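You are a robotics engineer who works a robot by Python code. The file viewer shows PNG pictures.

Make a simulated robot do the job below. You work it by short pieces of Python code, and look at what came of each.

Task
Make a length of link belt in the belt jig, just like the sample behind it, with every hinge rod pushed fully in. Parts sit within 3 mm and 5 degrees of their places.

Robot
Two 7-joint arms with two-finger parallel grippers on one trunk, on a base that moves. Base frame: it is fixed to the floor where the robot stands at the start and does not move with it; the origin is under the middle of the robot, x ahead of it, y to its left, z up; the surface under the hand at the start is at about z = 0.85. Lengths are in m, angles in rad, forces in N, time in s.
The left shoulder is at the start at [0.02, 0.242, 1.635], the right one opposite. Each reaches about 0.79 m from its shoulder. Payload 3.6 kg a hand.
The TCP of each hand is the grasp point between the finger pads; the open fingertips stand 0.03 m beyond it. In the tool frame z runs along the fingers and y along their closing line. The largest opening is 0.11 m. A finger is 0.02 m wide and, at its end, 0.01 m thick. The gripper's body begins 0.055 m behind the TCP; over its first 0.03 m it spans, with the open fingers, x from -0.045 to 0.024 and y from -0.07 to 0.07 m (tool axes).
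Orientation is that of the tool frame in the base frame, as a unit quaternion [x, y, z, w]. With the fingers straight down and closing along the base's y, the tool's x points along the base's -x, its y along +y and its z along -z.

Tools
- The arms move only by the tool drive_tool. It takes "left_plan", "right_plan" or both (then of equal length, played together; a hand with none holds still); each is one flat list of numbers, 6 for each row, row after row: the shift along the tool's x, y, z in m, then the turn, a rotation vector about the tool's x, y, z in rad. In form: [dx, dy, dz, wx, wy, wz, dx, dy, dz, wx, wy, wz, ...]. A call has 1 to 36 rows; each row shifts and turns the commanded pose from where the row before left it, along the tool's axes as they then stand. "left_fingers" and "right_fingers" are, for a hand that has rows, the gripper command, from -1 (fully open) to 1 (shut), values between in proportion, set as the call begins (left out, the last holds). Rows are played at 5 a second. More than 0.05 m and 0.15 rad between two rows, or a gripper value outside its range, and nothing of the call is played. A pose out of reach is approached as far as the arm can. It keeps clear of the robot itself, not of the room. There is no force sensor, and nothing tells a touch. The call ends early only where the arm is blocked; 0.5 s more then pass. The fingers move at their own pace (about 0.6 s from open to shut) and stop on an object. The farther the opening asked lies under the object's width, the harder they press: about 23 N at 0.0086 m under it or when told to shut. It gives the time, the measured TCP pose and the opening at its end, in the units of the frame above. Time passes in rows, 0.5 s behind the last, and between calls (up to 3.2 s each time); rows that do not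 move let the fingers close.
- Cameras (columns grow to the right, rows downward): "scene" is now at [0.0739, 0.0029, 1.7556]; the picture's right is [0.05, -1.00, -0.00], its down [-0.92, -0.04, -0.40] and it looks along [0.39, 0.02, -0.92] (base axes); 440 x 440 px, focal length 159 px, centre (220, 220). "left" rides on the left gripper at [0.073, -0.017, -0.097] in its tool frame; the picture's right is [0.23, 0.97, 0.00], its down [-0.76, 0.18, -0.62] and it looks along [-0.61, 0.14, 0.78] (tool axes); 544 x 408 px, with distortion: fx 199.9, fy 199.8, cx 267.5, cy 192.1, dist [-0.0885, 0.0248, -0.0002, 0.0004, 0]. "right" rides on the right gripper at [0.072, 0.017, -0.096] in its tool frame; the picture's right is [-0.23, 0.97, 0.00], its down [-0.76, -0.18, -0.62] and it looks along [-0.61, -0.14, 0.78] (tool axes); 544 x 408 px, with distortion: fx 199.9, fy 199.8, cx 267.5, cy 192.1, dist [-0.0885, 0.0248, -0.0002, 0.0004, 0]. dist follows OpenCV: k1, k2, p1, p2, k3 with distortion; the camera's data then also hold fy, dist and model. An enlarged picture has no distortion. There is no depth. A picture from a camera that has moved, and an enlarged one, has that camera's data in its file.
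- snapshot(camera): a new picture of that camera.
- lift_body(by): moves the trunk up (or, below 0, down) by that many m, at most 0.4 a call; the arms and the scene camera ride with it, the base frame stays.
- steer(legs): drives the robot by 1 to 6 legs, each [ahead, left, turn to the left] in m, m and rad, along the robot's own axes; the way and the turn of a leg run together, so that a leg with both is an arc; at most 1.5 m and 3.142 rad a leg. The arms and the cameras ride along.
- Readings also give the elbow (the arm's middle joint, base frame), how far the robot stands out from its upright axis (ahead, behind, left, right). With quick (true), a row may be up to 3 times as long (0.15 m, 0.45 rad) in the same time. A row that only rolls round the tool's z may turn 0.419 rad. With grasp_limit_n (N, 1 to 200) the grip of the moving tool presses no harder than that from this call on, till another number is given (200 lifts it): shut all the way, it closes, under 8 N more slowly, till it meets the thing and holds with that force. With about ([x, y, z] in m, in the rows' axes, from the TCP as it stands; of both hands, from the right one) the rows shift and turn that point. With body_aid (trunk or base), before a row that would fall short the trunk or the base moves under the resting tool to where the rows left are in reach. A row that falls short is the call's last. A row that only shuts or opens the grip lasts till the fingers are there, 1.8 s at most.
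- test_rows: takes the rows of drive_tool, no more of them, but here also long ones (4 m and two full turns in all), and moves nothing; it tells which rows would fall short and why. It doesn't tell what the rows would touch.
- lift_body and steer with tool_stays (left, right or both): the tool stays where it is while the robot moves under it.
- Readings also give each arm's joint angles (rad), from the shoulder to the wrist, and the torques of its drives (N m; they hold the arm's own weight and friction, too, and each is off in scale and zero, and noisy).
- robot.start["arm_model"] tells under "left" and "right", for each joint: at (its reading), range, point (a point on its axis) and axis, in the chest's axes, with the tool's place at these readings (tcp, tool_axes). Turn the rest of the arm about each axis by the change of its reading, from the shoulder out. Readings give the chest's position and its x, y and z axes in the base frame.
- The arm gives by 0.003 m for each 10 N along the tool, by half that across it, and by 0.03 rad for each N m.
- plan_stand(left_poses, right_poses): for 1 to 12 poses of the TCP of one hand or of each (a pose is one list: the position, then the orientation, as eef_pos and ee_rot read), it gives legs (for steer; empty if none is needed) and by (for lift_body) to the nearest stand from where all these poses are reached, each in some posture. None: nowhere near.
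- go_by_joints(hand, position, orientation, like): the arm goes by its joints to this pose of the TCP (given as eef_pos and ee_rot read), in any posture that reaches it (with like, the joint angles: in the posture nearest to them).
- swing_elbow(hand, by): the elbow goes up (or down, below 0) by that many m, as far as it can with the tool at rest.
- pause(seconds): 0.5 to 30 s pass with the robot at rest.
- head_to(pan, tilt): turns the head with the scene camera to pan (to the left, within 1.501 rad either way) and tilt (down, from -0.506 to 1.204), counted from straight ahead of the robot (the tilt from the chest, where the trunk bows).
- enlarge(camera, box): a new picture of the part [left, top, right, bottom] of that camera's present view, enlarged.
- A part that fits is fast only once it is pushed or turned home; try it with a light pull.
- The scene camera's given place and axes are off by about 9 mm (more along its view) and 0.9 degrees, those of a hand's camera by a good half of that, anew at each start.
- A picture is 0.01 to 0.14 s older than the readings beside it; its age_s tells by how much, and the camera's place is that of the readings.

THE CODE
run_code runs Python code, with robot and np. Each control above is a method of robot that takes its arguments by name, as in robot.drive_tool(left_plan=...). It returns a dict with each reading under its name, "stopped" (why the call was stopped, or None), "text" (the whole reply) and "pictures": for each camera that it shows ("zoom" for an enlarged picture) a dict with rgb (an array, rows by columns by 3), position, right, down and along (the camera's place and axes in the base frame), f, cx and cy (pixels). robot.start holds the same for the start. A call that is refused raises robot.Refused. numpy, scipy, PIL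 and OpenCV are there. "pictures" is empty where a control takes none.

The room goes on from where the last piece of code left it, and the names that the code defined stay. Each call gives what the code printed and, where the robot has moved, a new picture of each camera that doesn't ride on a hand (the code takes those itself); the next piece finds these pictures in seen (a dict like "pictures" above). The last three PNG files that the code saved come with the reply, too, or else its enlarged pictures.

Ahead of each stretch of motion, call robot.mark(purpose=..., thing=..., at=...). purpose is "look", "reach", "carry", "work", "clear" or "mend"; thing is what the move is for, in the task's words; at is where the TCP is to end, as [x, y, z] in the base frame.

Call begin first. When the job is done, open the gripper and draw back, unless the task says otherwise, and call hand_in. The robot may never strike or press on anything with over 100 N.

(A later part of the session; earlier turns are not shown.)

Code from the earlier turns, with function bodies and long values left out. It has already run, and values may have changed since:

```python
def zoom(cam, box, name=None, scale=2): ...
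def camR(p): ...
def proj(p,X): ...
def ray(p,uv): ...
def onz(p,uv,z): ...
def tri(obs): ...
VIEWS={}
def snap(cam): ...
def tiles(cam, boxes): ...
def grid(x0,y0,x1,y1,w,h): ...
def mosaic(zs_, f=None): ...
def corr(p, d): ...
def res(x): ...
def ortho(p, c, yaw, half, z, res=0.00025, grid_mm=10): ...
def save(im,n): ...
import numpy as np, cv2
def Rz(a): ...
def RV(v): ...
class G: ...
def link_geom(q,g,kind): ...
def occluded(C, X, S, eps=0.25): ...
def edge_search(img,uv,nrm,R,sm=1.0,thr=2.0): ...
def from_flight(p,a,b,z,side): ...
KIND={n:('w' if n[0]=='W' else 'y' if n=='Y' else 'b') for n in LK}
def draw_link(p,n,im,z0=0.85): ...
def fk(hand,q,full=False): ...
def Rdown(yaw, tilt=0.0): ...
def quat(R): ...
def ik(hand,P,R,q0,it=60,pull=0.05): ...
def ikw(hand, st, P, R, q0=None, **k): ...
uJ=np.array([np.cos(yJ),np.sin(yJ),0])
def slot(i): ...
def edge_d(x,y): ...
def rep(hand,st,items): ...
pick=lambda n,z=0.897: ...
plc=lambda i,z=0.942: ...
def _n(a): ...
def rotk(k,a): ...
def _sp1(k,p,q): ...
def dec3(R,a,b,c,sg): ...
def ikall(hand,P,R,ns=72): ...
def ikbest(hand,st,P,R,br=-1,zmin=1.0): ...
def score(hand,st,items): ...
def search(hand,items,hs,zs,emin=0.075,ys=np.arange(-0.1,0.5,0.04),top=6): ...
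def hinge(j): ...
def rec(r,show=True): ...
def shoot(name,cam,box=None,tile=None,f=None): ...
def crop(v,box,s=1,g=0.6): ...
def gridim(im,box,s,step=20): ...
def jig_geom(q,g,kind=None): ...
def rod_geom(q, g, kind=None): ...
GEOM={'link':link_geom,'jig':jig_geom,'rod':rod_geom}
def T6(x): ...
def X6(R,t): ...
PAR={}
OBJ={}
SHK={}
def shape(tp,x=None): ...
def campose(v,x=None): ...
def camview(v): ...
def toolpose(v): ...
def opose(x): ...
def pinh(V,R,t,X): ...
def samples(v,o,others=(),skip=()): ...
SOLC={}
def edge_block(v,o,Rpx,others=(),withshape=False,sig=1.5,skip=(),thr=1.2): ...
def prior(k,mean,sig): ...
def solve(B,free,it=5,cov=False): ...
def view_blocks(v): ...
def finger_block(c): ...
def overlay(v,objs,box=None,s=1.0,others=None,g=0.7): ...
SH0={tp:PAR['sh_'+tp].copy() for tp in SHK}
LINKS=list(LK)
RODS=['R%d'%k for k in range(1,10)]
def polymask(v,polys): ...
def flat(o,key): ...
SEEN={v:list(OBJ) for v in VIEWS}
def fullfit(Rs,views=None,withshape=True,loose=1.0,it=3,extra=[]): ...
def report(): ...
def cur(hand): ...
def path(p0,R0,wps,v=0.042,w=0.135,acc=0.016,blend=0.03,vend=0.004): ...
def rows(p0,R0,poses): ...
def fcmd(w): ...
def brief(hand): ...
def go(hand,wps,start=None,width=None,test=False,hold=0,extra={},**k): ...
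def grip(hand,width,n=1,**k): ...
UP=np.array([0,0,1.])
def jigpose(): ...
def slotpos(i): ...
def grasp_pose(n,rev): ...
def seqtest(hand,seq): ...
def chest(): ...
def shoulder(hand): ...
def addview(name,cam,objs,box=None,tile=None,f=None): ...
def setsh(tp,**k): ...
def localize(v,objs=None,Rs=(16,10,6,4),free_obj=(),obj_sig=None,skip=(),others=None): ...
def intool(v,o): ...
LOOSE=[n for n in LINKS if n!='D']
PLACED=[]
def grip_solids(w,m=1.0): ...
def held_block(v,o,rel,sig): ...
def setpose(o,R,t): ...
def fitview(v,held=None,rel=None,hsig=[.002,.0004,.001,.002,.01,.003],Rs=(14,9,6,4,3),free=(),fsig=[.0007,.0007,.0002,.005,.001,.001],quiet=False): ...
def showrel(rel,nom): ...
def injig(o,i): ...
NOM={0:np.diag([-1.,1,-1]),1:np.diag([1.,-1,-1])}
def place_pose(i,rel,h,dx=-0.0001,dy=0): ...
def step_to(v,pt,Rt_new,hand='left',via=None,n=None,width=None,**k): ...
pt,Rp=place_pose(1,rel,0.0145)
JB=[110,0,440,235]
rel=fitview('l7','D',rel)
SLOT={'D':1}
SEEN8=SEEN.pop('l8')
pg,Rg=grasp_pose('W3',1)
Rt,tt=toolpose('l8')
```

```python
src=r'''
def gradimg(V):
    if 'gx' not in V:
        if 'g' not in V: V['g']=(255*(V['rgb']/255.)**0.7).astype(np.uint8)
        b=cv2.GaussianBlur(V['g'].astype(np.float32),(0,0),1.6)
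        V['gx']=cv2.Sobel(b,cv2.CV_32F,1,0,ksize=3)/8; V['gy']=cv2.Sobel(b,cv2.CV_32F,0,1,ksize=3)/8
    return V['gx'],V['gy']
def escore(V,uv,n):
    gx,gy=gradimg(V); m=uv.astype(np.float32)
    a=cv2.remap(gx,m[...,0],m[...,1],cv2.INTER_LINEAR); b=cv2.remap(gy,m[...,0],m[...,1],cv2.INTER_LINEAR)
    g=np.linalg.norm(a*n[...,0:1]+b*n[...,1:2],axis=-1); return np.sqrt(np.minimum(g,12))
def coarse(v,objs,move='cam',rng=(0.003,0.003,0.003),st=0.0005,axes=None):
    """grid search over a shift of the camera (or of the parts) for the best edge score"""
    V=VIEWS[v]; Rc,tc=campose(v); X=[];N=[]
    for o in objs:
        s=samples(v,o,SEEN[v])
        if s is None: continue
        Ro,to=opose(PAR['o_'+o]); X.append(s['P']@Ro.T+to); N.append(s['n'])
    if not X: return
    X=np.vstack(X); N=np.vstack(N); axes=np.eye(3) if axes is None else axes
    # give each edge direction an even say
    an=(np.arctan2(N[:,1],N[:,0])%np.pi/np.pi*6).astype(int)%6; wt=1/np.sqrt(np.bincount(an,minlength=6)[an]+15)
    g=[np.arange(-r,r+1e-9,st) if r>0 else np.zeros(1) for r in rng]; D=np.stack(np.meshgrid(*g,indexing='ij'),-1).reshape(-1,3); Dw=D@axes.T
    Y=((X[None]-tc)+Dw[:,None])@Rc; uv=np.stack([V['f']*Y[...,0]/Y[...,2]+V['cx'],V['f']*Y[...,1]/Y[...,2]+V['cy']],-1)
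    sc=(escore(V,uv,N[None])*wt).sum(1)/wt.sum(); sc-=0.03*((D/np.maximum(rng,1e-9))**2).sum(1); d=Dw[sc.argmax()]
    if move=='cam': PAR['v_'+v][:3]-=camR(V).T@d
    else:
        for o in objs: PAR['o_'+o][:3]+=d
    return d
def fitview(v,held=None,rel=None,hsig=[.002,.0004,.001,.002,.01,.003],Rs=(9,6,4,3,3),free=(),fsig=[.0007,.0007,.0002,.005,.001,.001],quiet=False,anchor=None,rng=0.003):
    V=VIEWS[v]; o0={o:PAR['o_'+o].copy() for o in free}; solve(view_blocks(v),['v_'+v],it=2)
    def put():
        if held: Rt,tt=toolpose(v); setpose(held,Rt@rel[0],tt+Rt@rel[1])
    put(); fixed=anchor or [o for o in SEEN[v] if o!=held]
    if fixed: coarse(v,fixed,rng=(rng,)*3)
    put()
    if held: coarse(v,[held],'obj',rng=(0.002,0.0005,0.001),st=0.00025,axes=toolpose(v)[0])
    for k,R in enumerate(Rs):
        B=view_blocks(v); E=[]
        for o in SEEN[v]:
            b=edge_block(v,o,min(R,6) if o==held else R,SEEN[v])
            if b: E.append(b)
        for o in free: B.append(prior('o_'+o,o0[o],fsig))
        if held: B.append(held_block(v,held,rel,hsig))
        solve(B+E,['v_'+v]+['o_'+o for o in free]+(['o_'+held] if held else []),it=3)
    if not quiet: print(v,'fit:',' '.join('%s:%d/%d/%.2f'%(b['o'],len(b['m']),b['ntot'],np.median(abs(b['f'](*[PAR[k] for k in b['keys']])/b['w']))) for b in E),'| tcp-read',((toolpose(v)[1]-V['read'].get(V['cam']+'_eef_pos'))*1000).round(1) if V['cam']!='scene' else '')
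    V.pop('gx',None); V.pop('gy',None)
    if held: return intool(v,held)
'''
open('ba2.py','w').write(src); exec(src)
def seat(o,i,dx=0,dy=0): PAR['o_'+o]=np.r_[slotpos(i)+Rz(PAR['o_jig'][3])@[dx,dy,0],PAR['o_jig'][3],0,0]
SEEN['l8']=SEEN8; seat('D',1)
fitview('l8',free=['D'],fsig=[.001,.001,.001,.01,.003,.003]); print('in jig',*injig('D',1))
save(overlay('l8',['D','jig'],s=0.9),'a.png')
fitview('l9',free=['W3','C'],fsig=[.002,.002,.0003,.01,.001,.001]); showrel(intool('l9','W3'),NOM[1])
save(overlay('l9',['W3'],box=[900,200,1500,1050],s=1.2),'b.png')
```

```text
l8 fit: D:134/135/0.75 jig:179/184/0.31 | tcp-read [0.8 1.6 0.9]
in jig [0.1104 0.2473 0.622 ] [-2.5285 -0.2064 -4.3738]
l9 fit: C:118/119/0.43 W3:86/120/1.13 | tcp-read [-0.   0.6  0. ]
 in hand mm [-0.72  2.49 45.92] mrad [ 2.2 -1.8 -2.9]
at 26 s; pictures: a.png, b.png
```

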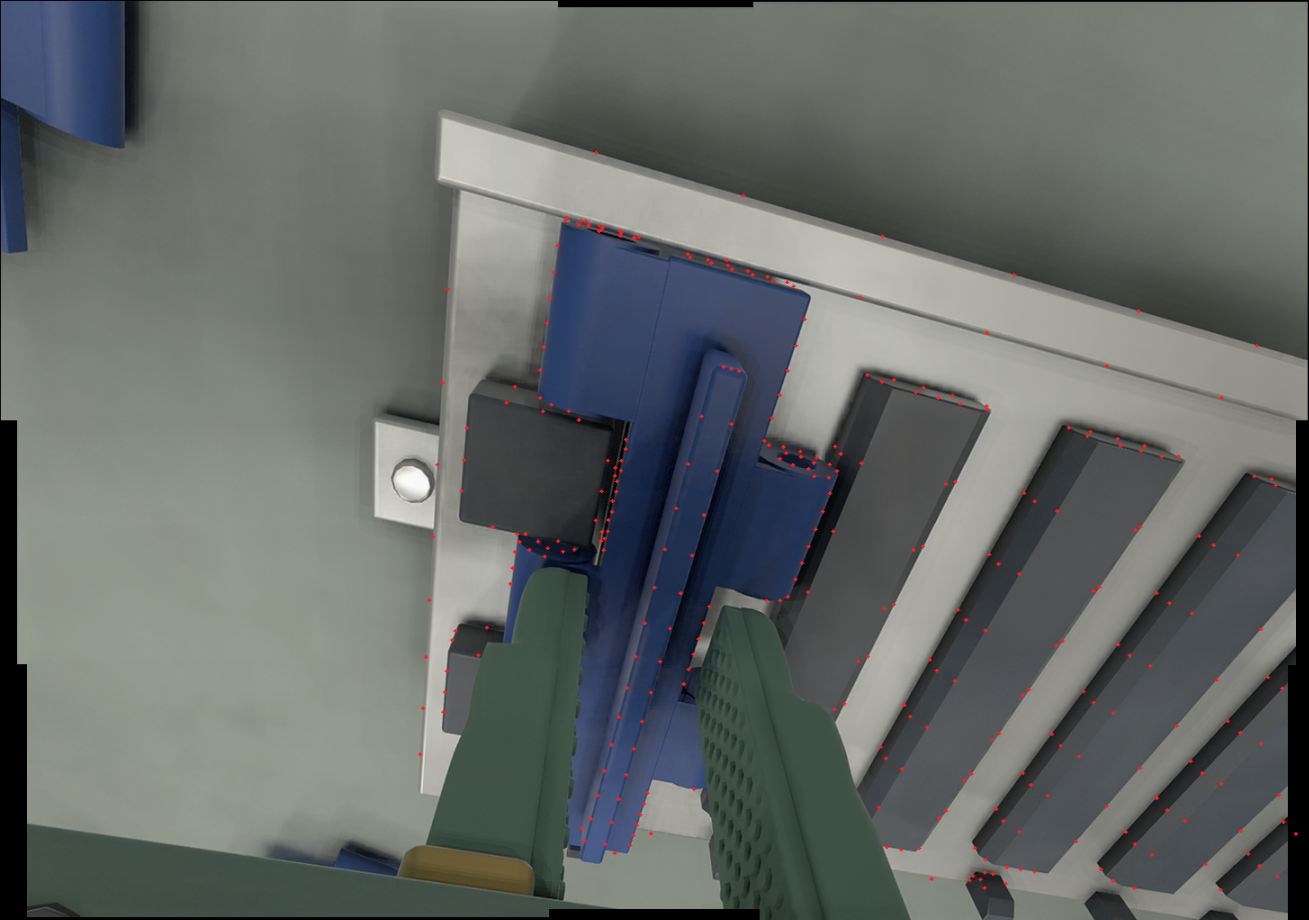

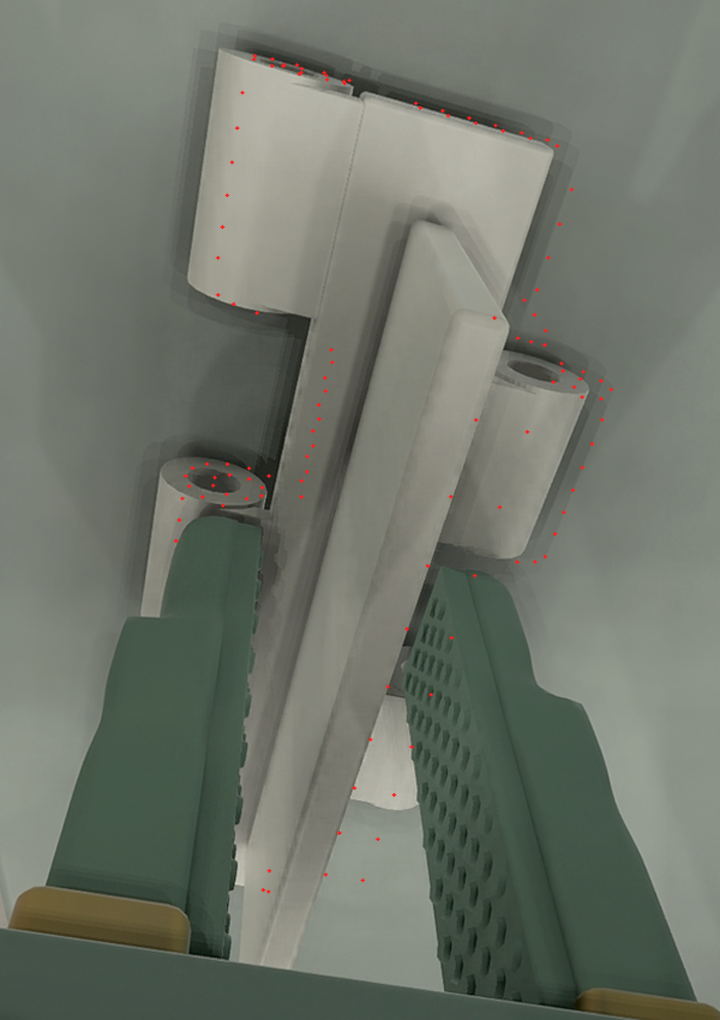

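```python
s_=open('vis.py').read().replace("k=q['W']/5","k=q['k']").replace("9,'karc')","9,'karc'+('E+' if x>55 else 'E-' if x<-55 else ''))").replace("8,'bore')","12,'bore'+('E+' if x>55 else 'E-' if x<-55 else ''))").replace("6,'pend')","6,'pend'+'-+'[e>0])").replace("6,'pendb')","6,'pendb'+'-+'[e>0])").replace("2,'pv')","2,'pv'+'-+'[e>0])")
open('vis.py','w').write(s_); exec(s_); GEOM['link']=link_geom
SHK['link'].append('k'); PAR['sh_link']=np.r_[PAR['sh_link'],23.9]; SH0['link']=np.r_[SH0['link'],24.]
_eb=edge_block
WALLSKIP=('karcE+','boreE+','pendb+','pv+')
def edge_block(v,o,Rpx,others=(),withshape=False,sig=1.5,skip=(),thr=1.5):
    if OBJ[o]['type']=='link' and 'jig' in SEEN.get(v,()):
        Rj,tj=jigpose(); d=Rj.T@(PAR['o_'+o][:3]-tj)
        if abs(d[0])<0.005 and abs(d[1])<0.2 and -0.003<d[2]<0.03: skip=tuple(skip)+WALLSKIP
    return _eb(v,o,Rpx,others,withshape,sig,skip,thr)
def findobj(v,o,rng=0.005):
    coarse(v,[o],'obj',rng=(rng,rng,0),st=0.0004); VIEWS[v].pop('gx',None); VIEWS[v].pop('gy',None)
findobj('l9','W3'); fitview('l9',free=['W3','C'],fsig=[.002,.002,.0003,.01,.001,.001]); showrel(intool('l9','W3'),NOM[1])
# shape from the close views of the first link
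snapD=PAR['o_D'].copy(); ex=[]
for v in('l4','l5','l6'):
    o='D_'+v; OBJ[o]=OBJ['D']; Rt,tt=toolpose(v); rl=(NOM[1],np.array([-.00146,0.0001,.0468])); setpose(o,Rt@rl[0],tt+Rt@rl[1])
    SEEN[v]=[o,'jig']+(['B','E','F','W2'] if v=='l4' else []); ex.append(held_block(v,o,rl,[.002,.001,.001,.002,.01,.003]))
OBJ['D_1']=OBJ['D']; PAR['o_D_1']=snapD.copy(); SEEN['l8']=['D_1','jig']
sd,E=fullfit([5,4,3],extra=ex); report()
for v in('l4','l5','l6'): showrel(intool(v,'D_'+v),NOM[1])
print('D in jig',*injig('D_1',1)); showrel(intool('l9','W3'),NOM[1])
save(overlay('l9',['W3'],box=[900,200,1500,1050],s=1.2),'a.png'); save(overlay('l8',['D_1','jig'],box=[500,200,1000,750],s=2),'b.png')
```

```text
l9 fit: C:127/128/0.40 W3:119/127/0.37 | tcp-read [-0.   0.4  0. ]
 in hand mm [-0.77 -1.04 45.89] mrad [ 1.9 -2.   3.7]
R 5 n 21716 median |r| px 0.251 <1px 0.83
R 4 n 21478 median |r| px 0.228 <1px 0.86
R 3 n 21232 median |r| px 0.219 <1px 0.88
link {'P': 38.05, 'W': 119.1, 'rk': 7.37, 'pw': 10.71, 'tp': 5.41, 'tn': 4.0, 'gap': 0.79, 'fl': 99.45, 'ft': 4.52, 'hw': 44.09, 'hb': 13.86, 'hy': 13.74, 'rb': 3.7, 'dt': 0.14, 'k': 23.99}
jig {'P': 38.11, 'rl': 49.88, 'rw': 11.07, 'rt': 8.02, 'h1': 4.6, 'h2': 7.68, 'p0': -66.04, 'p1': -60.26, 'p2': -63.09, 'ph': 12.55, 'ph1': 9.17, 'pw': 3.86, 'bx0': 13.48, 'bx1': 34.5, 'by0': 184.6, 'by1': 208.3, 'bh': 11.38, 'e0': -214.09, 'e1': 214.65, 'fx': -65.68, 'w0': 60.3, 'w1': 60.15, 'w2': 67.85, 'wh': 13.18}
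rod {'rr': 3.36, 'rh': 5.8, 'lh': 7.58, 'L': 118.0}
tz [0.8487] +- [0.0005]
rack [0.8743] +- [0.0005]
fing [ 0.0005 -0.0003  0.0002] +- [0.0002 0.0001 0.0004]
m_left [ 0.066  -0.0187 -0.0904 -0.5717 -0.4519  1.2913] +- [0.0002 0.0001 0.0004 0.0008 0.0008 0.0008]
m_right [ 0.0819  0.0221 -0.1033 -0.4753 -0.5964  1.7261] +- [0.0003 0.0002 0.0005 0.0014 0.0014 0.0011]
c_left [-0.0032 -0.0002  0.0098 -0.0036  0.0005  0.0036] +- [0.0003 0.0004 0.0005 0.0005 0.0006 0.0007]
c_right [ 0.0025 -0.0032 -0.0135  0.0058  0.0013  0.003 ] +- [0.0006 0.0006 0.0007 0.0008 0.0008 0.0009]
c_scene [ 0.0025 -0.0018  0.0088  0.0095 -0.0163  0.0144] +- [0.0008 0.0011 0.0009 0.0011 0.0008 0.0009]
o_jig [ 0.5286  0.0613  0.894  -0.1748  0.0001 -0.0001] +- [0.0002 0.0002 0.0005 0.0007 0.0002 0.0003]
s0 cam dev mm/mrad [ 0.16 -0.05  0.2 ] [-0.1 -0.1  0.1] 
l0 cam dev mm/mrad [-0.86 -0.23  0.28] [-0.3  0.7  0.4] ('tcp-read', array([0.24, 0.  , 0.94]))
r0 cam dev mm/mrad [-0.48 -0.29 -0.59] [0.1 0.3 1.1] ('tcp-read', array([-0.18,  0.01,  0.1 ]))
s1 cam dev mm/mrad [-0.03  0.05 -0.04] [ 0.1  0.  -0.1] 
l1 cam dev mm/mrad [-0.76 -0.1   0.8 ] [-0.7  0.4 -0.2] ('tcp-read', array([-0.51, -0.09,  0.21]))
r1 cam dev mm/mrad [0.57 0.78 0.01] [ 0.3 -0.6 -0.4] ('tcp-read', array([ 0.83,  0.18, -0.98]))
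s2 cam dev mm/mrad [-0.09  0.02 -0.16] [ 0.1 -0.   0. ] 
l2 cam dev mm/mrad [ 1.08 -0.02 -0.82] [-0.9  1.2 -1.3] ('tcp-read', array([-0.04,  0.12, -0.18]))
r2 cam dev mm/mrad [-0.07 -0.57  0.57] [-0.4  0.5 -0.8] ('tcp-read', array([-0.7 ,  0.1 ,  0.79]))
l3 cam dev mm/mrad [-0.46 -1.01  0.17] [-1.  -0.7  0.1] ('tcp-read', array([ 0.37,  0.79, -1.05]))
l9 cam dev mm/mrad [-0.41 -0.57  0.15] [1.  0.1 0.8] ('tcp-read', array([-0.5 , -0.3 ,  0.11]))
l8 cam dev mm/mrad [ 0.6   0.35 -0.13] [-0.9  0.2 -0.4] ('tcp-read', array([0.23, 1.71, 0.81]))
l4 cam dev mm/mrad [-0.78 -0.83 -0.38] [ 0.4 -0.1 -0.9] ('tcp-read', array([ 0.03,  0.5 , -0.36]))
l5 cam dev mm/mrad [-0.2  -0.39 -1.05] [-0.8  0.4  0.1] ('tcp-read', array([0.26, 0.6 , 0.44]))
l6 cam dev mm/mrad [ 0.72 -1.09  0.94] [-0.8  0.4  1.3] ('tcp-read', array([ 0.99,  0.3 , -0.79]))
 in hand mm [-0.99  0.03 46.42] mrad [-0.3  1.1  1.2]
 in hand mm [-1.04 -0.01 46.51] mrad [ 0.   0.1 -0.6]
 in hand mm [-1.05 -0.   46.52] mrad [ 0.1 -0.4 -0.5]
D in jig [-0.2225  0.0345  0.1535] [-10.5502  -0.3332  -2.6789]
 in hand mm [-0.54 -1.17 45.77] mrad [ 2.2 -1.7  4.8]
at 26 s; pictures: a.png, b.png
```

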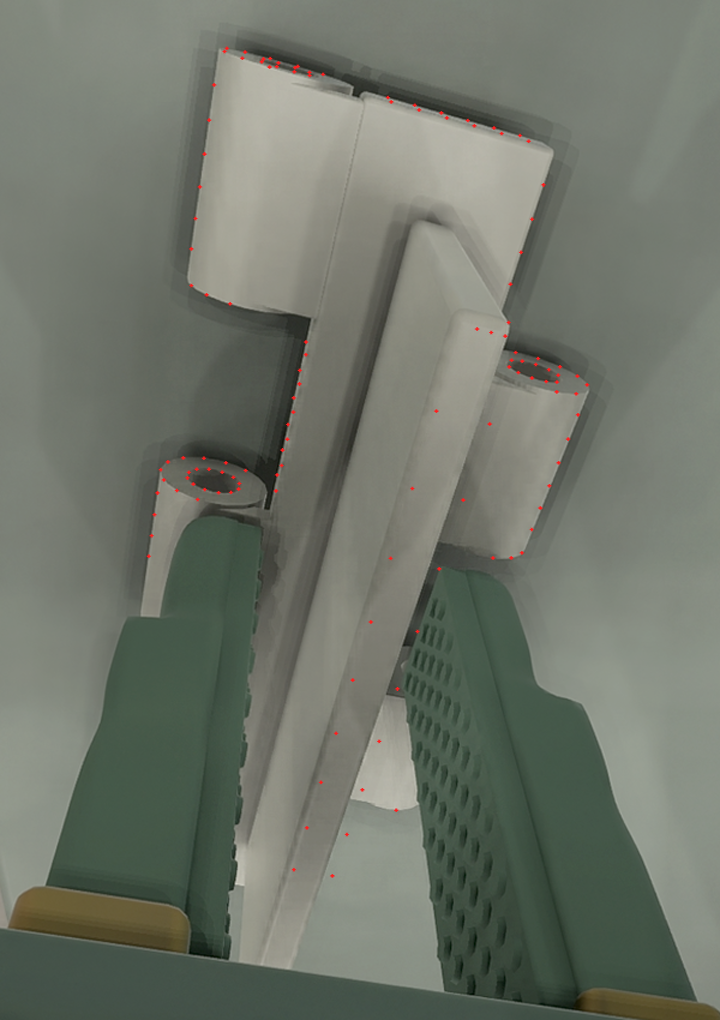

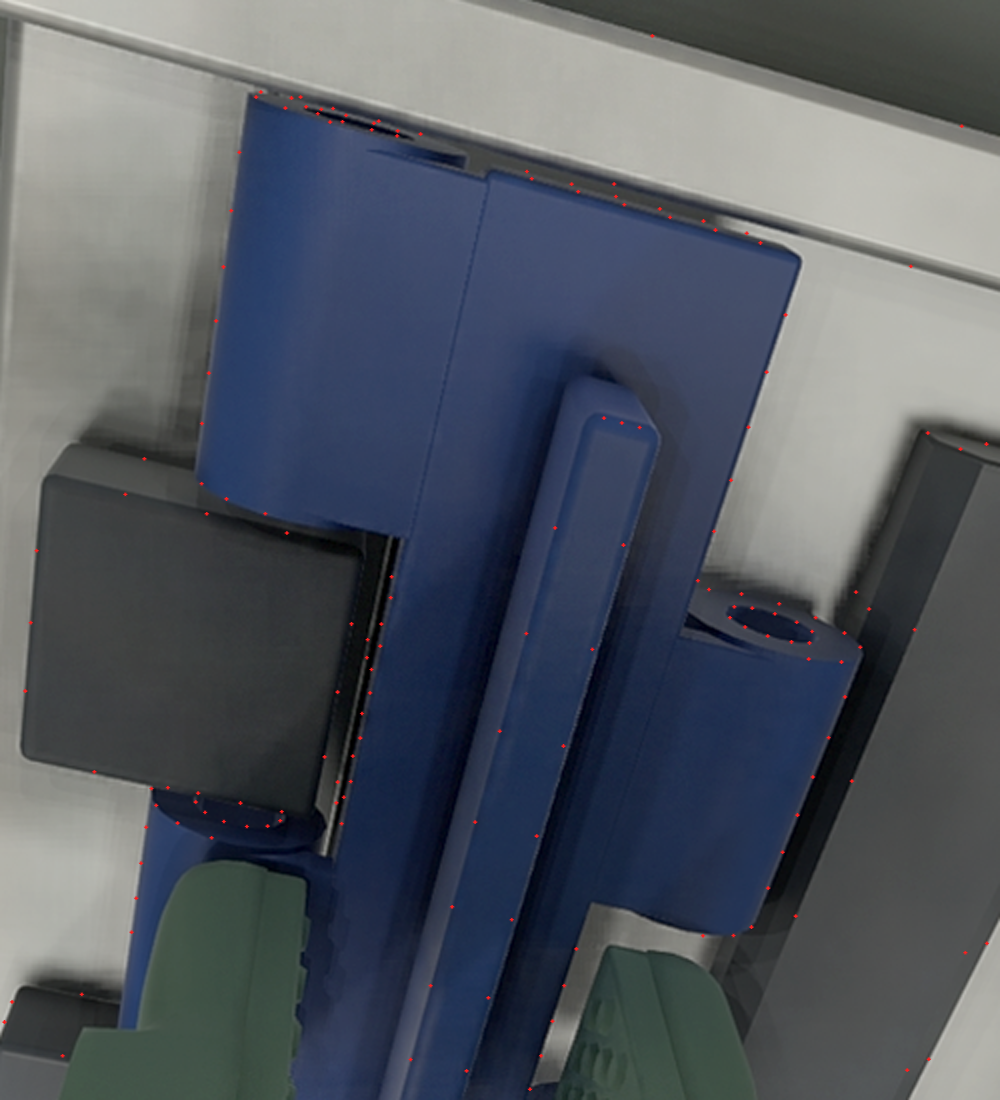

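```python
shoot('s4','scene',[70,105,330,270]); PAR['v_s4']=PAR['c_scene'].copy()
polymask('s3',[[(0,0),(790,0),(790,190),(860,230),(890,330),(890,475),(775,455),(700,455),(660,470),(570,380),(570,200),(0,235)],[(1305,590),(1420,330),(1660,0),(2081,0),(2081,470),(1850,470),(1770,635),(1570,600),(1420,520)],[(0,900),(1200,940),(0,951)]])
SEEN['s3']=[o for o in LINKS if o!='D']+['jig']; fitview('s3',rng=0.002)
def flight_scan(o,views,hs=np.arange(8,50,0.25),dys=(0,)):
    out=[]; x=PAR['o_'+o]; Ro,to=opose(x); q=shape('link'); zt=2*q['rk']-q['dt']
    for v in views:
        V=VIEWS[v]; Rc,tc=campose(v); sc=[]
        for h in hs:
            P=np.array([[a,b,zt+h] for a in np.linspace(-45,45,30) for b in(-2.25,2.25)])/1000; X=P@Ro.T+to; uv=pinh(V,Rc,tc,X); d=pinh(V,Rc,tc,X+Ro[:,0]*1e-4)-uv; d/=np.linalg.norm(d,axis=1)[:,None]
            sc.append(escore(V,uv[None],np.c_[-d[:,1],d[:,0]][None]).mean())
        out.append((v,float(hs[np.argmax(sc)]),round(float(max(sc)),2)))
    return out
for o,vs_ in [('W3',['s0','s3','l0','l9']),('W1',['s0','s1','s2','s3','r0']),('W2',['s0','s2','s3','r0'])]: print(o,flight_scan(o,vs_,np.arange(30,52,.25)))
for o in['A','B','C','E','F','Y']: print(o,flight_scan(o,['s0','s3','l0','l1'],np.arange(9,20,.25)))
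def around(v,X,half,s=1,objs=()):
    Rc,tc=campose(v); u=pinh(VIEWS[v],Rc,tc,np.atleast_2d(X))[0]; box=[int(u[0]-half[0]),int(u[1]-half[1]),int(u[0]+half[0]),int(u[1]+half[1])]
    im=overlay(v,objs,box=box,s=s); o=np.zeros((int(2*half[1]*s),int(2*half[0]*s),3),np.uint8); h=min(len(im),len(o)); w=min(im.shape[1],o.shape[1]); o[:h,:w]=im[:h,:w]; return o
c=PAR['o_W3'][:3]+UP*0.03
save(np.hstack([around('s0',c,(75,75),3.2,['W3']),around('s3',c,(100,100),2.4,['W3']),around('l0',c,(160,160),1.5,['W3'])]),'a.png')
save(VIEWS['s4']['rgb'][:420,600:1400].repeat(2,0).repeat(2,1),'b.png')
```

```text
s3 fit: A:222/222/0.14 B:230/230/0.26 C:159/161/0.20 E:239/239/0.19 Y:236/236/0.13 W1:190/208/0.38 W2:109/125/0.40 W3:183/198/0.37 F:160/173/0.21 D0:235/235/0.21 jig:771/776/0.12 | tcp-read 
W3 [('s0', 38.75, 3.46), ('s3', 39.0, 3.46), ('l0', 39.25, 3.46), ('l9', 40.75, 2.03)]
W1 [('s0', 42.5, 3.46), ('s1', 43.0, 3.4), ('s2', 38.75, 3.45), ('s3', 39.0, 3.46), ('r0', 39.25, 0.98)]
W2 [('s0', 43.0, 3.45), ('s2', 39.0, 3.44), ('s3', 39.0, 3.46), ('r0', 39.5, 3.28)]
A [('s0', 12.25, 3.11), ('s3', 13.0, 3.2), ('l0', 9.0, 3.13), ('l1', 9.0, 0.0)]
B [('s0', 19.75, 1.18), ('s3', 12.0, 3.2), ('l0', 14.0, 3.05), ('l1', 9.0, 0.0)]
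C [('s0', 9.75, 3.3), ('s3', 14.5, 2.59), ('l0', 14.75, 3.17), ('l1', 13.5, 0.61)]
E [('s0', 13.5, 3.22), ('s3', 13.5, 3.14), ('l0', 13.5, 2.51), ('l1', 13.25, 2.96)]
F [('s0', 14.75, 3.08), ('s3', 14.25, 1.97), ('l0', 14.25, 3.02), ('l1', 13.75, 3.04)]
Y [('s0', 13.5, 3.36), ('s3', 13.5, 3.28), ('l0', 19.75, 1.1), ('l1', 13.5, 3.39)]
at 26 s; pictures: a.png, b.png
```

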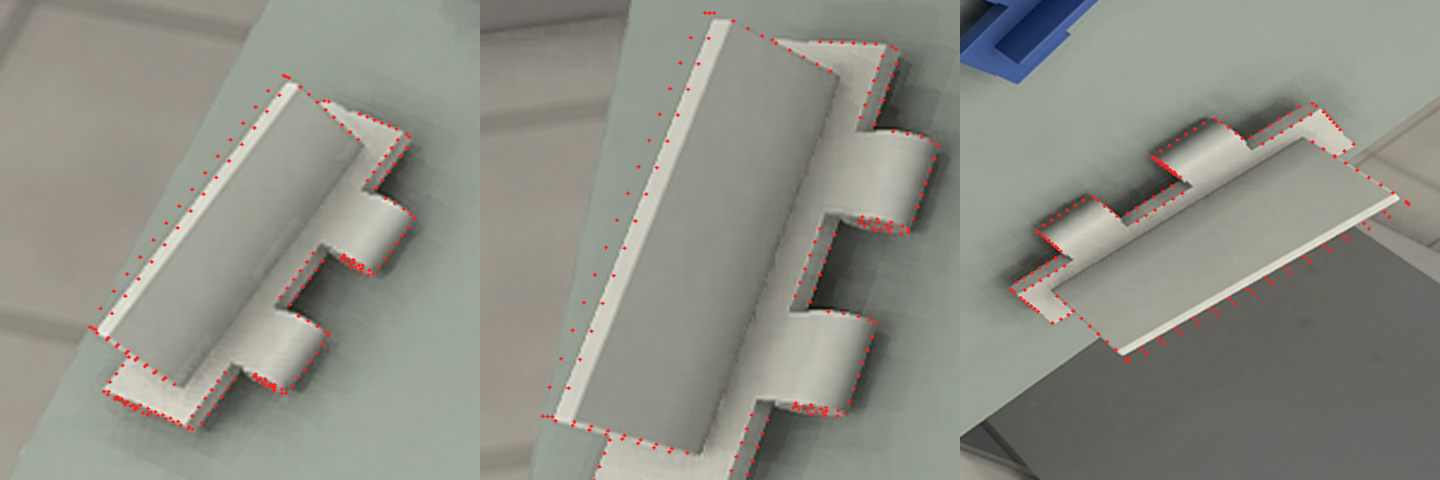

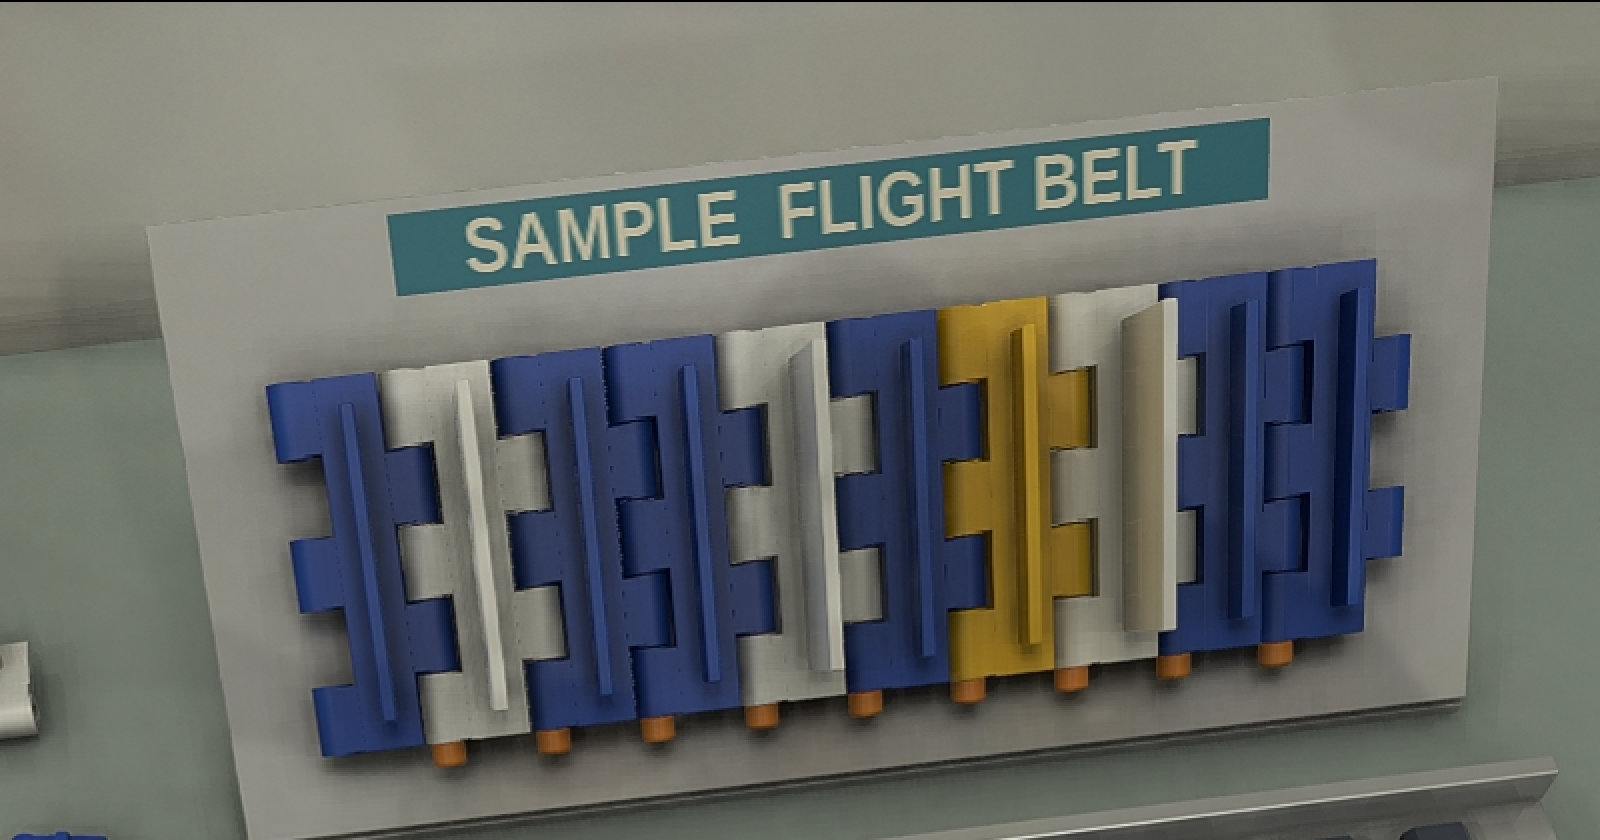

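```python
setsh('link',hw=39.3); SOLC.clear()
sd,E=fullfit([5,4,3],extra=ex); print({k:round(float(x),2) for k,x in shape('link').items()}); showrel(intool('l9','W3'),NOM[1])
PAR['o_D']=PAR['o_D_1'].copy(); PAR['o_D'][4:]=0
BASEVIEWS=list(SEEN); CNT=[10]
def look(cam,objs,box=None):
    CNT[0]+=1; v=cam[0]+str(CNT[0]); addview(v,cam,objs,box=box); return v
def forget(v):
    for k in('g','gx','gy'): VIEWS[v].pop(k,None)
def retire(n):
    # the part is about to move: old pictures keep its old place under another name
    o=n+'0'; PAR['o_'+o]=PAR['o_'+n].copy(); OBJ[o]=OBJ[n]
    (LINKS if n in LINKS else RODS).append(o)
    for v in SEEN: SEEN[v]=[o if a==n else a for a in SEEN[v]]
def nearby(p,L,r=0.25): return [o for o in L if np.linalg.norm(PAR['o_'+o][:2]-p[:2])<r]
def take_and_carry(n,i,rev,vpre,mid=None,zc=None,hov=0.018):
    t=intool(vpre,n)[1]; rel=(NOM[rev],np.array([t[0],0,t[2]])); Rt0,tt0=toolpose(vpre)
    retire(n); LOOSE.remove(n)
    grip('left',0.0)
    v=look('left',nearby(tt0,LOOSE)+[n],JB); rel=fitview(v,n,rel); showrel(rel,NOM[rev]); forget(v)
    Rt,tt=toolpose(v); ph,Rp=place_pose(i,rel,hov)
    zc=zc or 0.894+0.054+0.012+rel[1][2]
    robot.mark(purpose='carry',thing=NAME[KIND[n]]+' link to place %d of the belt jig'%i,at=[float(x) for x in place_pose(i,rel,0)[0]])
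    wps=mid(tt,Rt,ph,Rp) if mid else [(tt+UP*0.03,Rt),(np.r_[tt[:2],zc],None),(np.r_[ph[:2],zc],Rp),(ph,Rp,0.015)]
    go('left',wps,start=(tt,Rt),blend=0.025)
    return check(n,i,rev,rel)
NAME={'b':'blue','w':'white','y':'yellow'}
def check(n,i,rev,rel,pic='a.png',box=[60,0,480,235]):
    nb=[o for o in PLACED if abs(SLOT[o]-i)<=3]
    v=look('left',nb+[n,'jig'],box); rel=fitview(v,n,rel,free=nb,fsig=[.0004,.0004,.0001,.004,.002,.001]); showrel(rel,NOM[rev])
    for o in nb: print('  ',o,'in place',SLOT[o],*[a.round(2) for a in injig(o,SLOT[o])])
    print(' HELD over place',i,*[a.round(2) for a in injig(n,i)])
    if pic: save(around(v,toolpose(v)[1]+UP*0.03+toolpose(v)[0][:,0]*0.012,(480,400),1.3,SEEN[v]),pic)
    forget(v); return v,rel
robot.mark(purpose='reach',thing='white link (second of the belt)',at=[float(x) for x in pg])
v,rel=take_and_carry('W3',2,1,'l9',zc=0.99)
```

```text
R 5 n 24590 median |r| px 0.225 <1px 0.85
R 4 n 24325 median |r| px 0.213 <1px 0.87
R 3 n 24073 median |r| px 0.206 <1px 0.89
{'P': 38.05, 'W': 119.09, 'rk': 7.37, 'pw': 10.71, 'tp': 5.41, 'tn': 4.0, 'gap': 0.8, 'fl': 99.42, 'ft': 4.69, 'hw': 39.84, 'hb': 13.86, 'hy': 13.75, 'rb': 3.7, 'dt': 0.15, 'k': 23.99}
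 in hand mm [-0.54 -1.17 45.77] mrad [ 2.3 -1.7  4.9]
t 26.7 left tcp [0.5238, 0.6562, 0.8955] w 0.0044 q [0.724, 1.583, -1.457, 2.011, 1.436, -1.004, -2.3] elbow [0.374, 0.8084, 1.2828] chest [0.1484, 0.3032, 1.3003]
l11 fit: C:80/84/0.27 W3:151/154/0.25 | tcp-read [ 0.3 -0.  -0.4]
 in hand mm [-0.24 -0.08 46.04] mrad [-0.6 -2.4 -0.8]
18 rows; off mm [-3.   0.6  1.3] mrad [-8.1  3.1 -0.7]
t 30.8 left tcp [0.5488, 0.1932, 0.9593] w 0.0044 q [1.166, 0.281, -1.426, 1.559, 1.73, -1.899, -1.112] elbow [0.5298, 0.486, 1.1634] chest [0.1489, 0.3027, 1.2991]
l12 fit: D:155/155/0.40 W3:126/132/0.25 jig:413/415/0.25 | tcp-read [ 2.1 -0.4  0.1]
 in hand mm [-0.23  0.02 46.05] mrad [-1.  -1.1 -0.5]
   D in place 1 [-0.24  0.03  0.06] [ 0.3  -0.07 -2.78]
 HELD over place 2 [-1.11 -0.31 19.34] [-7.38  0.07  0.25]
at 31 s; pictures: scene, a.png
```

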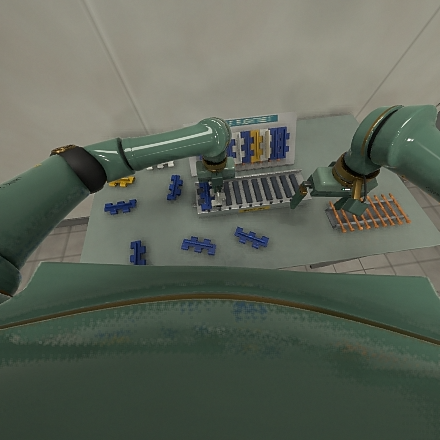

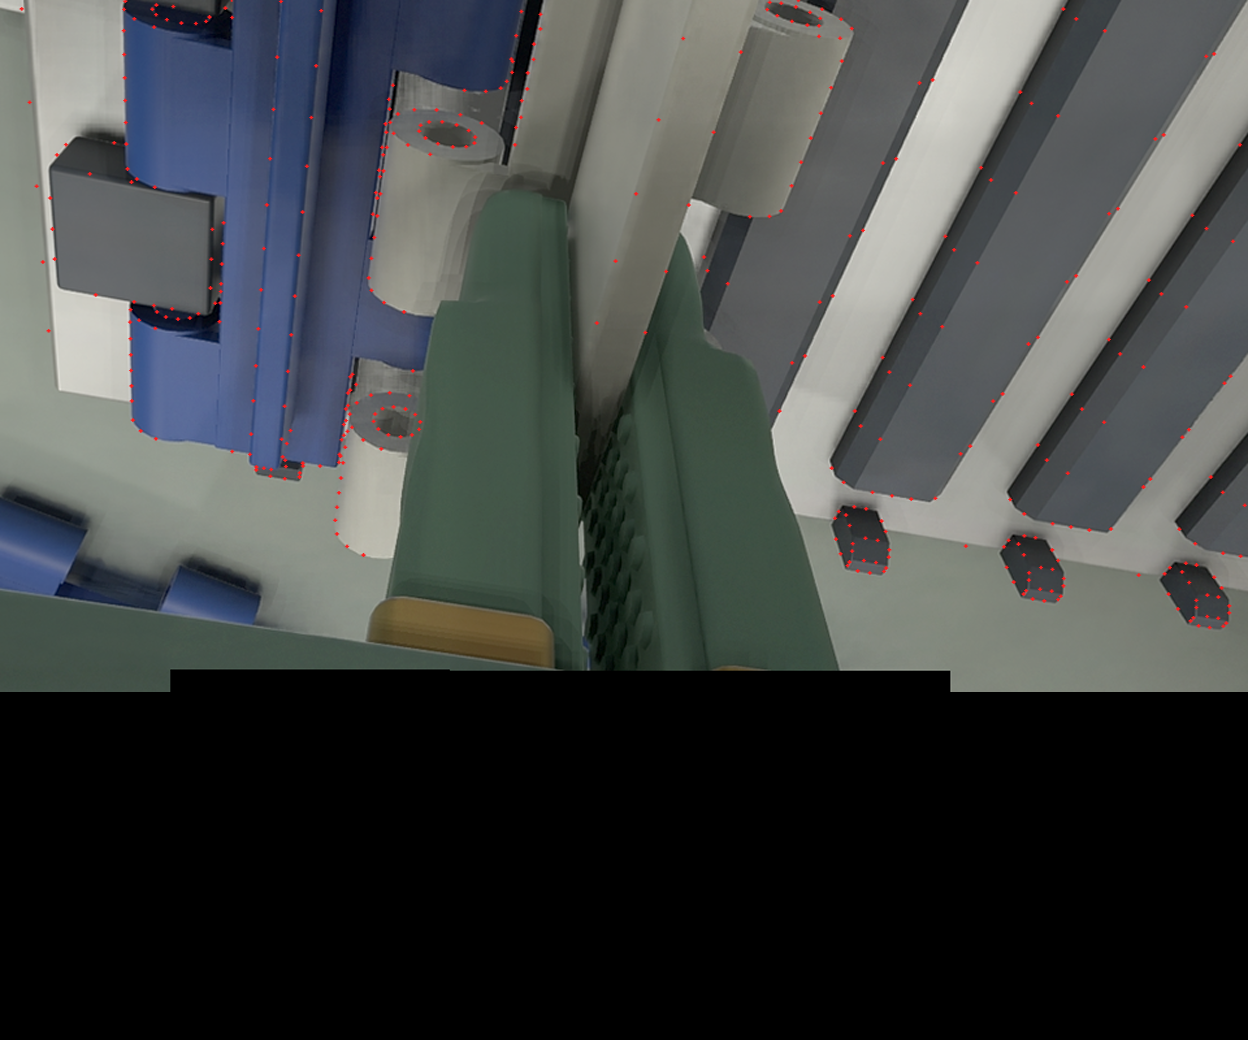

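```python
def lower(v,n,i,rev,rel,dx=-0.00015,dy=0.0,pic='a.png'):
    Rt,tt=toolpose(v); p1,Rp=place_pose(i,rel,0.017,dx,dy); p2,_=place_pose(i,rel,0.0,dx,dy)
    ps=[(p1,Rp),(p1-UP*0.002,Rp),(p1-UP*0.007,Rp),(p1-UP*0.013,Rp),(p2,Rp)]
    rec(robot.drive_tool(left_plan=rows(tt,Rt,ps)),False); brief('left')
    return check(n,i,rev,rel,pic)
def check(n,i,rev,rel,pic='a.png',box=[60,0,480,235]):
    nb=[o for o in PLACED if abs(SLOT[o]-i)<=3]
    v=look('left',nb+[n,'jig'],box); rel=fitview(v,n,rel,free=nb,fsig=[.0004,.0004,.0001,.004,.002,.001]); showrel(rel,NOM[rev])
    for o in nb: print('  ',o,'in place',SLOT[o],*[a.round(2) for a in injig(o,SLOT[o])])
    print(' HELD over place',i,*[a.round(2) for a in injig(n,i)])
    if pic: save(overlay(v,SEEN[v],box=[450,120,1450,980],s=1.1),pic)
    forget(v); return v,rel
v,rel=lower(v,'W3',2,1,rel)
```

```text
t 32.0 left tcp [0.5521, 0.1912, 0.9408] w 0.0044 q [1.133, 0.264, -1.433, 1.51, 1.681, -1.868, -1.152] elbow [0.5235, 0.4781, 1.1505] chest [0.1487, 0.3028, 1.2992]
l13 fit: D:159/160/0.43 W3:91/92/0.49 jig:278/281/0.18 | tcp-read [ 0.3  1.1 -0.5]
 in hand mm [-0.31  0.03 46.13] mrad [-1.7 -3.3 -0.6]
   D in place 1 [-0.21  0.07  0.06] [ 0.86 -0.29 -1.79]
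 HELD over place 2 [ 0.52 -0.2   0.16] [0.62 0.55 1.03]
at 32 s; pictures: scene, a.png
```

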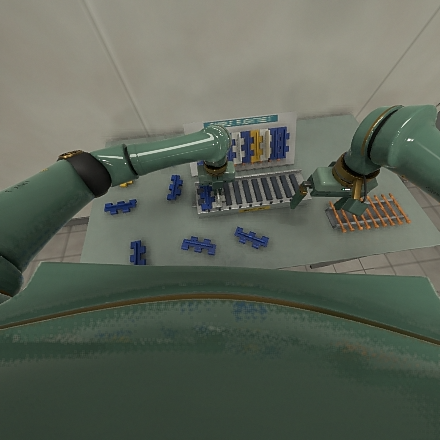

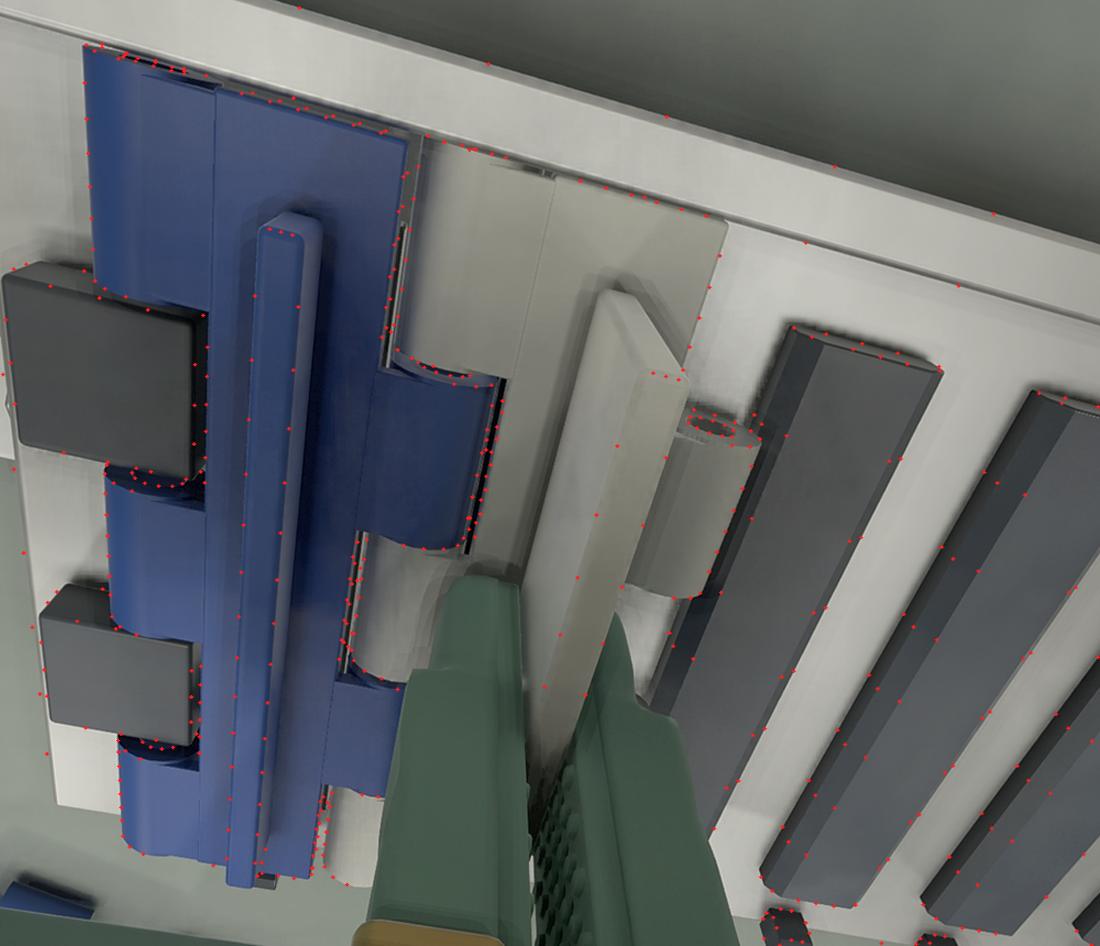

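```python
def release(n,i,v):
    robot.mark(purpose='clear',thing=NAME[KIND[n]]+' link in place %d'%i,at=[float(x) for x in toolpose(v)[1]+UP*0.05])
    grip('left',0.024)
    PLACED.append(n); SLOT[n]=i; nb=[o for o in PLACED if abs(SLOT[o]-i)<=3]
    x,w=injig(n,i); seat(n,i,x[0]/1000,x[1]/1000)
    v=look('left',nb+['jig'],[60,0,480,235]); fitview(v,free=nb,fsig=[.0005,.0005,.0002,.005,.002,.002])
    for o in nb: print('  ',o,'in place',SLOT[o],*[a.round(2) for a in injig(o,SLOT[o])])
    forget(v); return v
def reach(n,rev,v,wps=None,zc=0.99,pic='b.png',what=''):
    pg,Rg=grasp_pose(n,rev); Rt,tt=toolpose(v) if v else cur('left')[::-1]
    robot.mark(purpose='reach',thing=NAME[KIND[n]]+' link'+what,at=[float(x) for x in pg])
    w=wps(tt,Rt,pg,Rg) if wps else [(tt+UP*0.03,Rt),(np.r_[tt[:2],zc],None),(np.r_[pg[:2],zc-0.02],Rg),(pg,Rg,0.02)]
    go('left',w,start=(tt,Rt),blend=0.02,width=0.024)
    nb=nearby(pg,LOOSE,0.3); v=look('left',nb+(['jig'] if np.linalg.norm(pg[:2]-slotpos(3)[:2])<0.25 else [])); V=VIEWS[v]
    solve(view_blocks(v),['v_'+v],it=2)
    for o in nb: findobj(v,o,0.004)
    fitview(v,free=nb,fsig=[.002,.002,.0002,.01,.001,.001],rng=0.0005); showrel(intool(v,n),NOM[rev])
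    if pic: save(overlay(v,SEEN[v],s=0.5),pic)
    forget(v); return v
pg,Rg=grasp_pose('C',1); Rt,tt=toolpose(v); ph,Rp=place_pose(3,rel,0.018)
wC=lambda tt,Rt,pg,Rg:[(tt+UP*0.03,Rt),(np.r_[tt[:2],0.99],None),(np.array([0.53,0.3,0.985]),None),(np.array([0.46,0.47,0.94]),Rg),(pg+UP*0.022,Rg),(pg,Rg,0.015)]
mC=lambda tt,Rt,ph,Rp:[(tt+UP*0.022,Rt),(np.array([0.47,0.47,0.955]),None),(np.array([0.535,0.31,1.008]),None),(np.r_[ph[:2],1.008],Rp),(ph,Rp,0.015)]
ps=[(w[0],Rg) for w in wC(tt,Rt,pg,Rg)+mC(pg,Rg,ph,Rp)]
print(robot.test_rows(left_plan=rows(tt,Rt,ps))['text'])
```

```text
every row is in reach
at 32 s; pictures: scene
```

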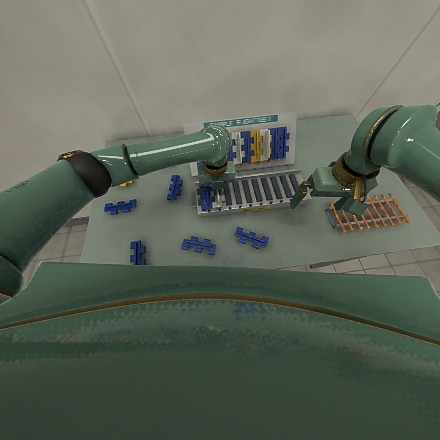

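```python
v=release('W3',2,v)
v=reach('C',1,v,wC,what=' (third of the belt)')
```

```text
t 32.5 left tcp [0.5513, 0.193, 0.9399] w 0.0247 q [1.133, 0.267, -1.433, 1.513, 1.681, -1.868, -1.15] elbow [0.526, 0.4819, 1.1542] chest [0.1488, 0.3027, 1.2991]
l14 fit: D:133/133/0.39 W3:87/89/0.52 jig:244/248/0.19 | tcp-read [0.9 0.3 0.1]
   D in place 1 [-0.2   0.11  0.11] [ 1.46 -0.4  -2.26]
   W3 in place 2 [ 0.34 -0.22 -0.02] [-0.56 -0.04  1.12]
14 rows; off mm [0.9 1.  1.4] mrad [-1.8  4.1 -7.1]
t 35.9 left tcp [0.4219, 0.5273, 0.8971] w 0.0245 q [0.651, 1.351, -1.51, 2.398, 1.105, -1.377, -1.297] elbow [0.405, 0.7828, 1.2208] chest [0.1487, 0.3029, 1.3003]
l15 fit: B:234/236/0.31 C:156/157/0.35 | tcp-read [ 0.5  0.2 -0.8]
 in hand mm [-1.29  0.66 47.65] mrad [ 2.7  2.1 -7.8]
at 36 s; pictures: scene, b.png
```

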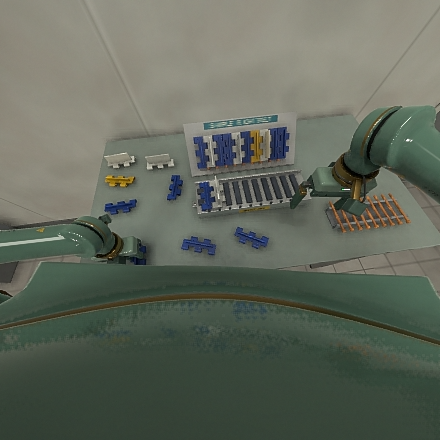

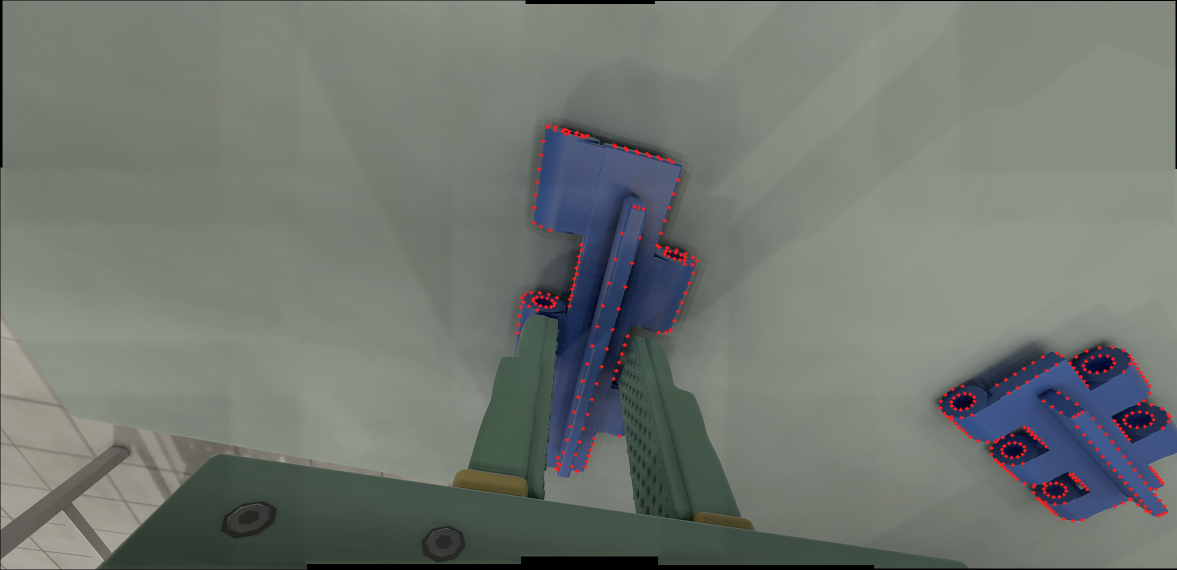

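```python
def take_and_carry(n,i,rev,vpre,mid=None,zc=None,hov=0.019):
    t=intool(vpre,n)[1]; rel=(NOM[rev],np.array([t[0],0,t[2]])); Rt0,tt0=toolpose(vpre)
    retire(n); LOOSE.remove(n)
    r=grip('left',0.0); assert 0.003<r['left_width']<0.006
    v=look('left',nearby(tt0,LOOSE)+[n],JB); rel=fitview(v,n,rel); showrel(rel,NOM[rev]); forget(v)
    Rt,tt=toolpose(v); ph,Rp=place_pose(i,rel,hov)
    zc=zc or 0.894+0.054+0.012+rel[1][2]
    robot.mark(purpose='carry',thing=NAME[KIND[n]]+' link to place %d of the belt jig'%i,at=[float(x) for x in place_pose(i,rel,0)[0]])
    wps=mid(tt,Rt,ph,Rp) if mid else [(tt+UP*0.03,Rt),(np.r_[tt[:2],zc],None),(np.r_[ph[:2],zc],Rp),(ph,Rp,0.015)]
    go('left',wps,start=(tt,Rt),blend=0.02,hold=1)
    return check(n,i,rev,rel)
v,rel=take_and_carry('C',3,1,v,mid=mC)
```

```text
t 36.4 left tcp [0.4202, 0.5272, 0.8963] w 0.0043 q [0.649, 1.351, -1.511, 2.398, 1.103, -1.375, -1.295] elbow [0.405, 0.7828, 1.2208] chest [0.1487, 0.3029, 1.3003]
l16 fit: B:4/5/0.49 C:155/156/0.27 | tcp-read [ 1.1  0.2 -0.3]
 in hand mm [-0.78 -0.03 47.34] mrad [ 0.3 -0.  -3.4]
17 rows; off mm [ 2.2 -1.  -0.6] mrad [ 2.5  1.8 -0.1]
t 40.0 left tcp [0.548, 0.154, 0.9597] w 0.0043 q [1.178, 0.148, -1.424, 1.403, 1.724, -1.902, -1.134] elbow [0.5241, 0.4416, 1.1651] chest [0.1488, 0.3026, 1.3003]
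l17 fit: D:161/163/0.31 W3:116/119/0.34 C:134/134/0.24 jig:400/407/0.25 | tcp-read [-0.3 -0.   0.1]
 in hand mm [-0.7  -0.01 47.31] mrad [ 0.1  2.9 -1.2]
   D in place 1 [-0.09 -0.07  0.09] [ 1.35 -0.55 -3.67]
   W3 in place 2 [ 0.49 -0.37 -0.02] [-0.08 -0.13  1.63]
 HELD over place 3 [ 1.99 -0.64 18.53] [ 1.21 -1.4  -3.87]
at 40 s; pictures: scene, a.png
```

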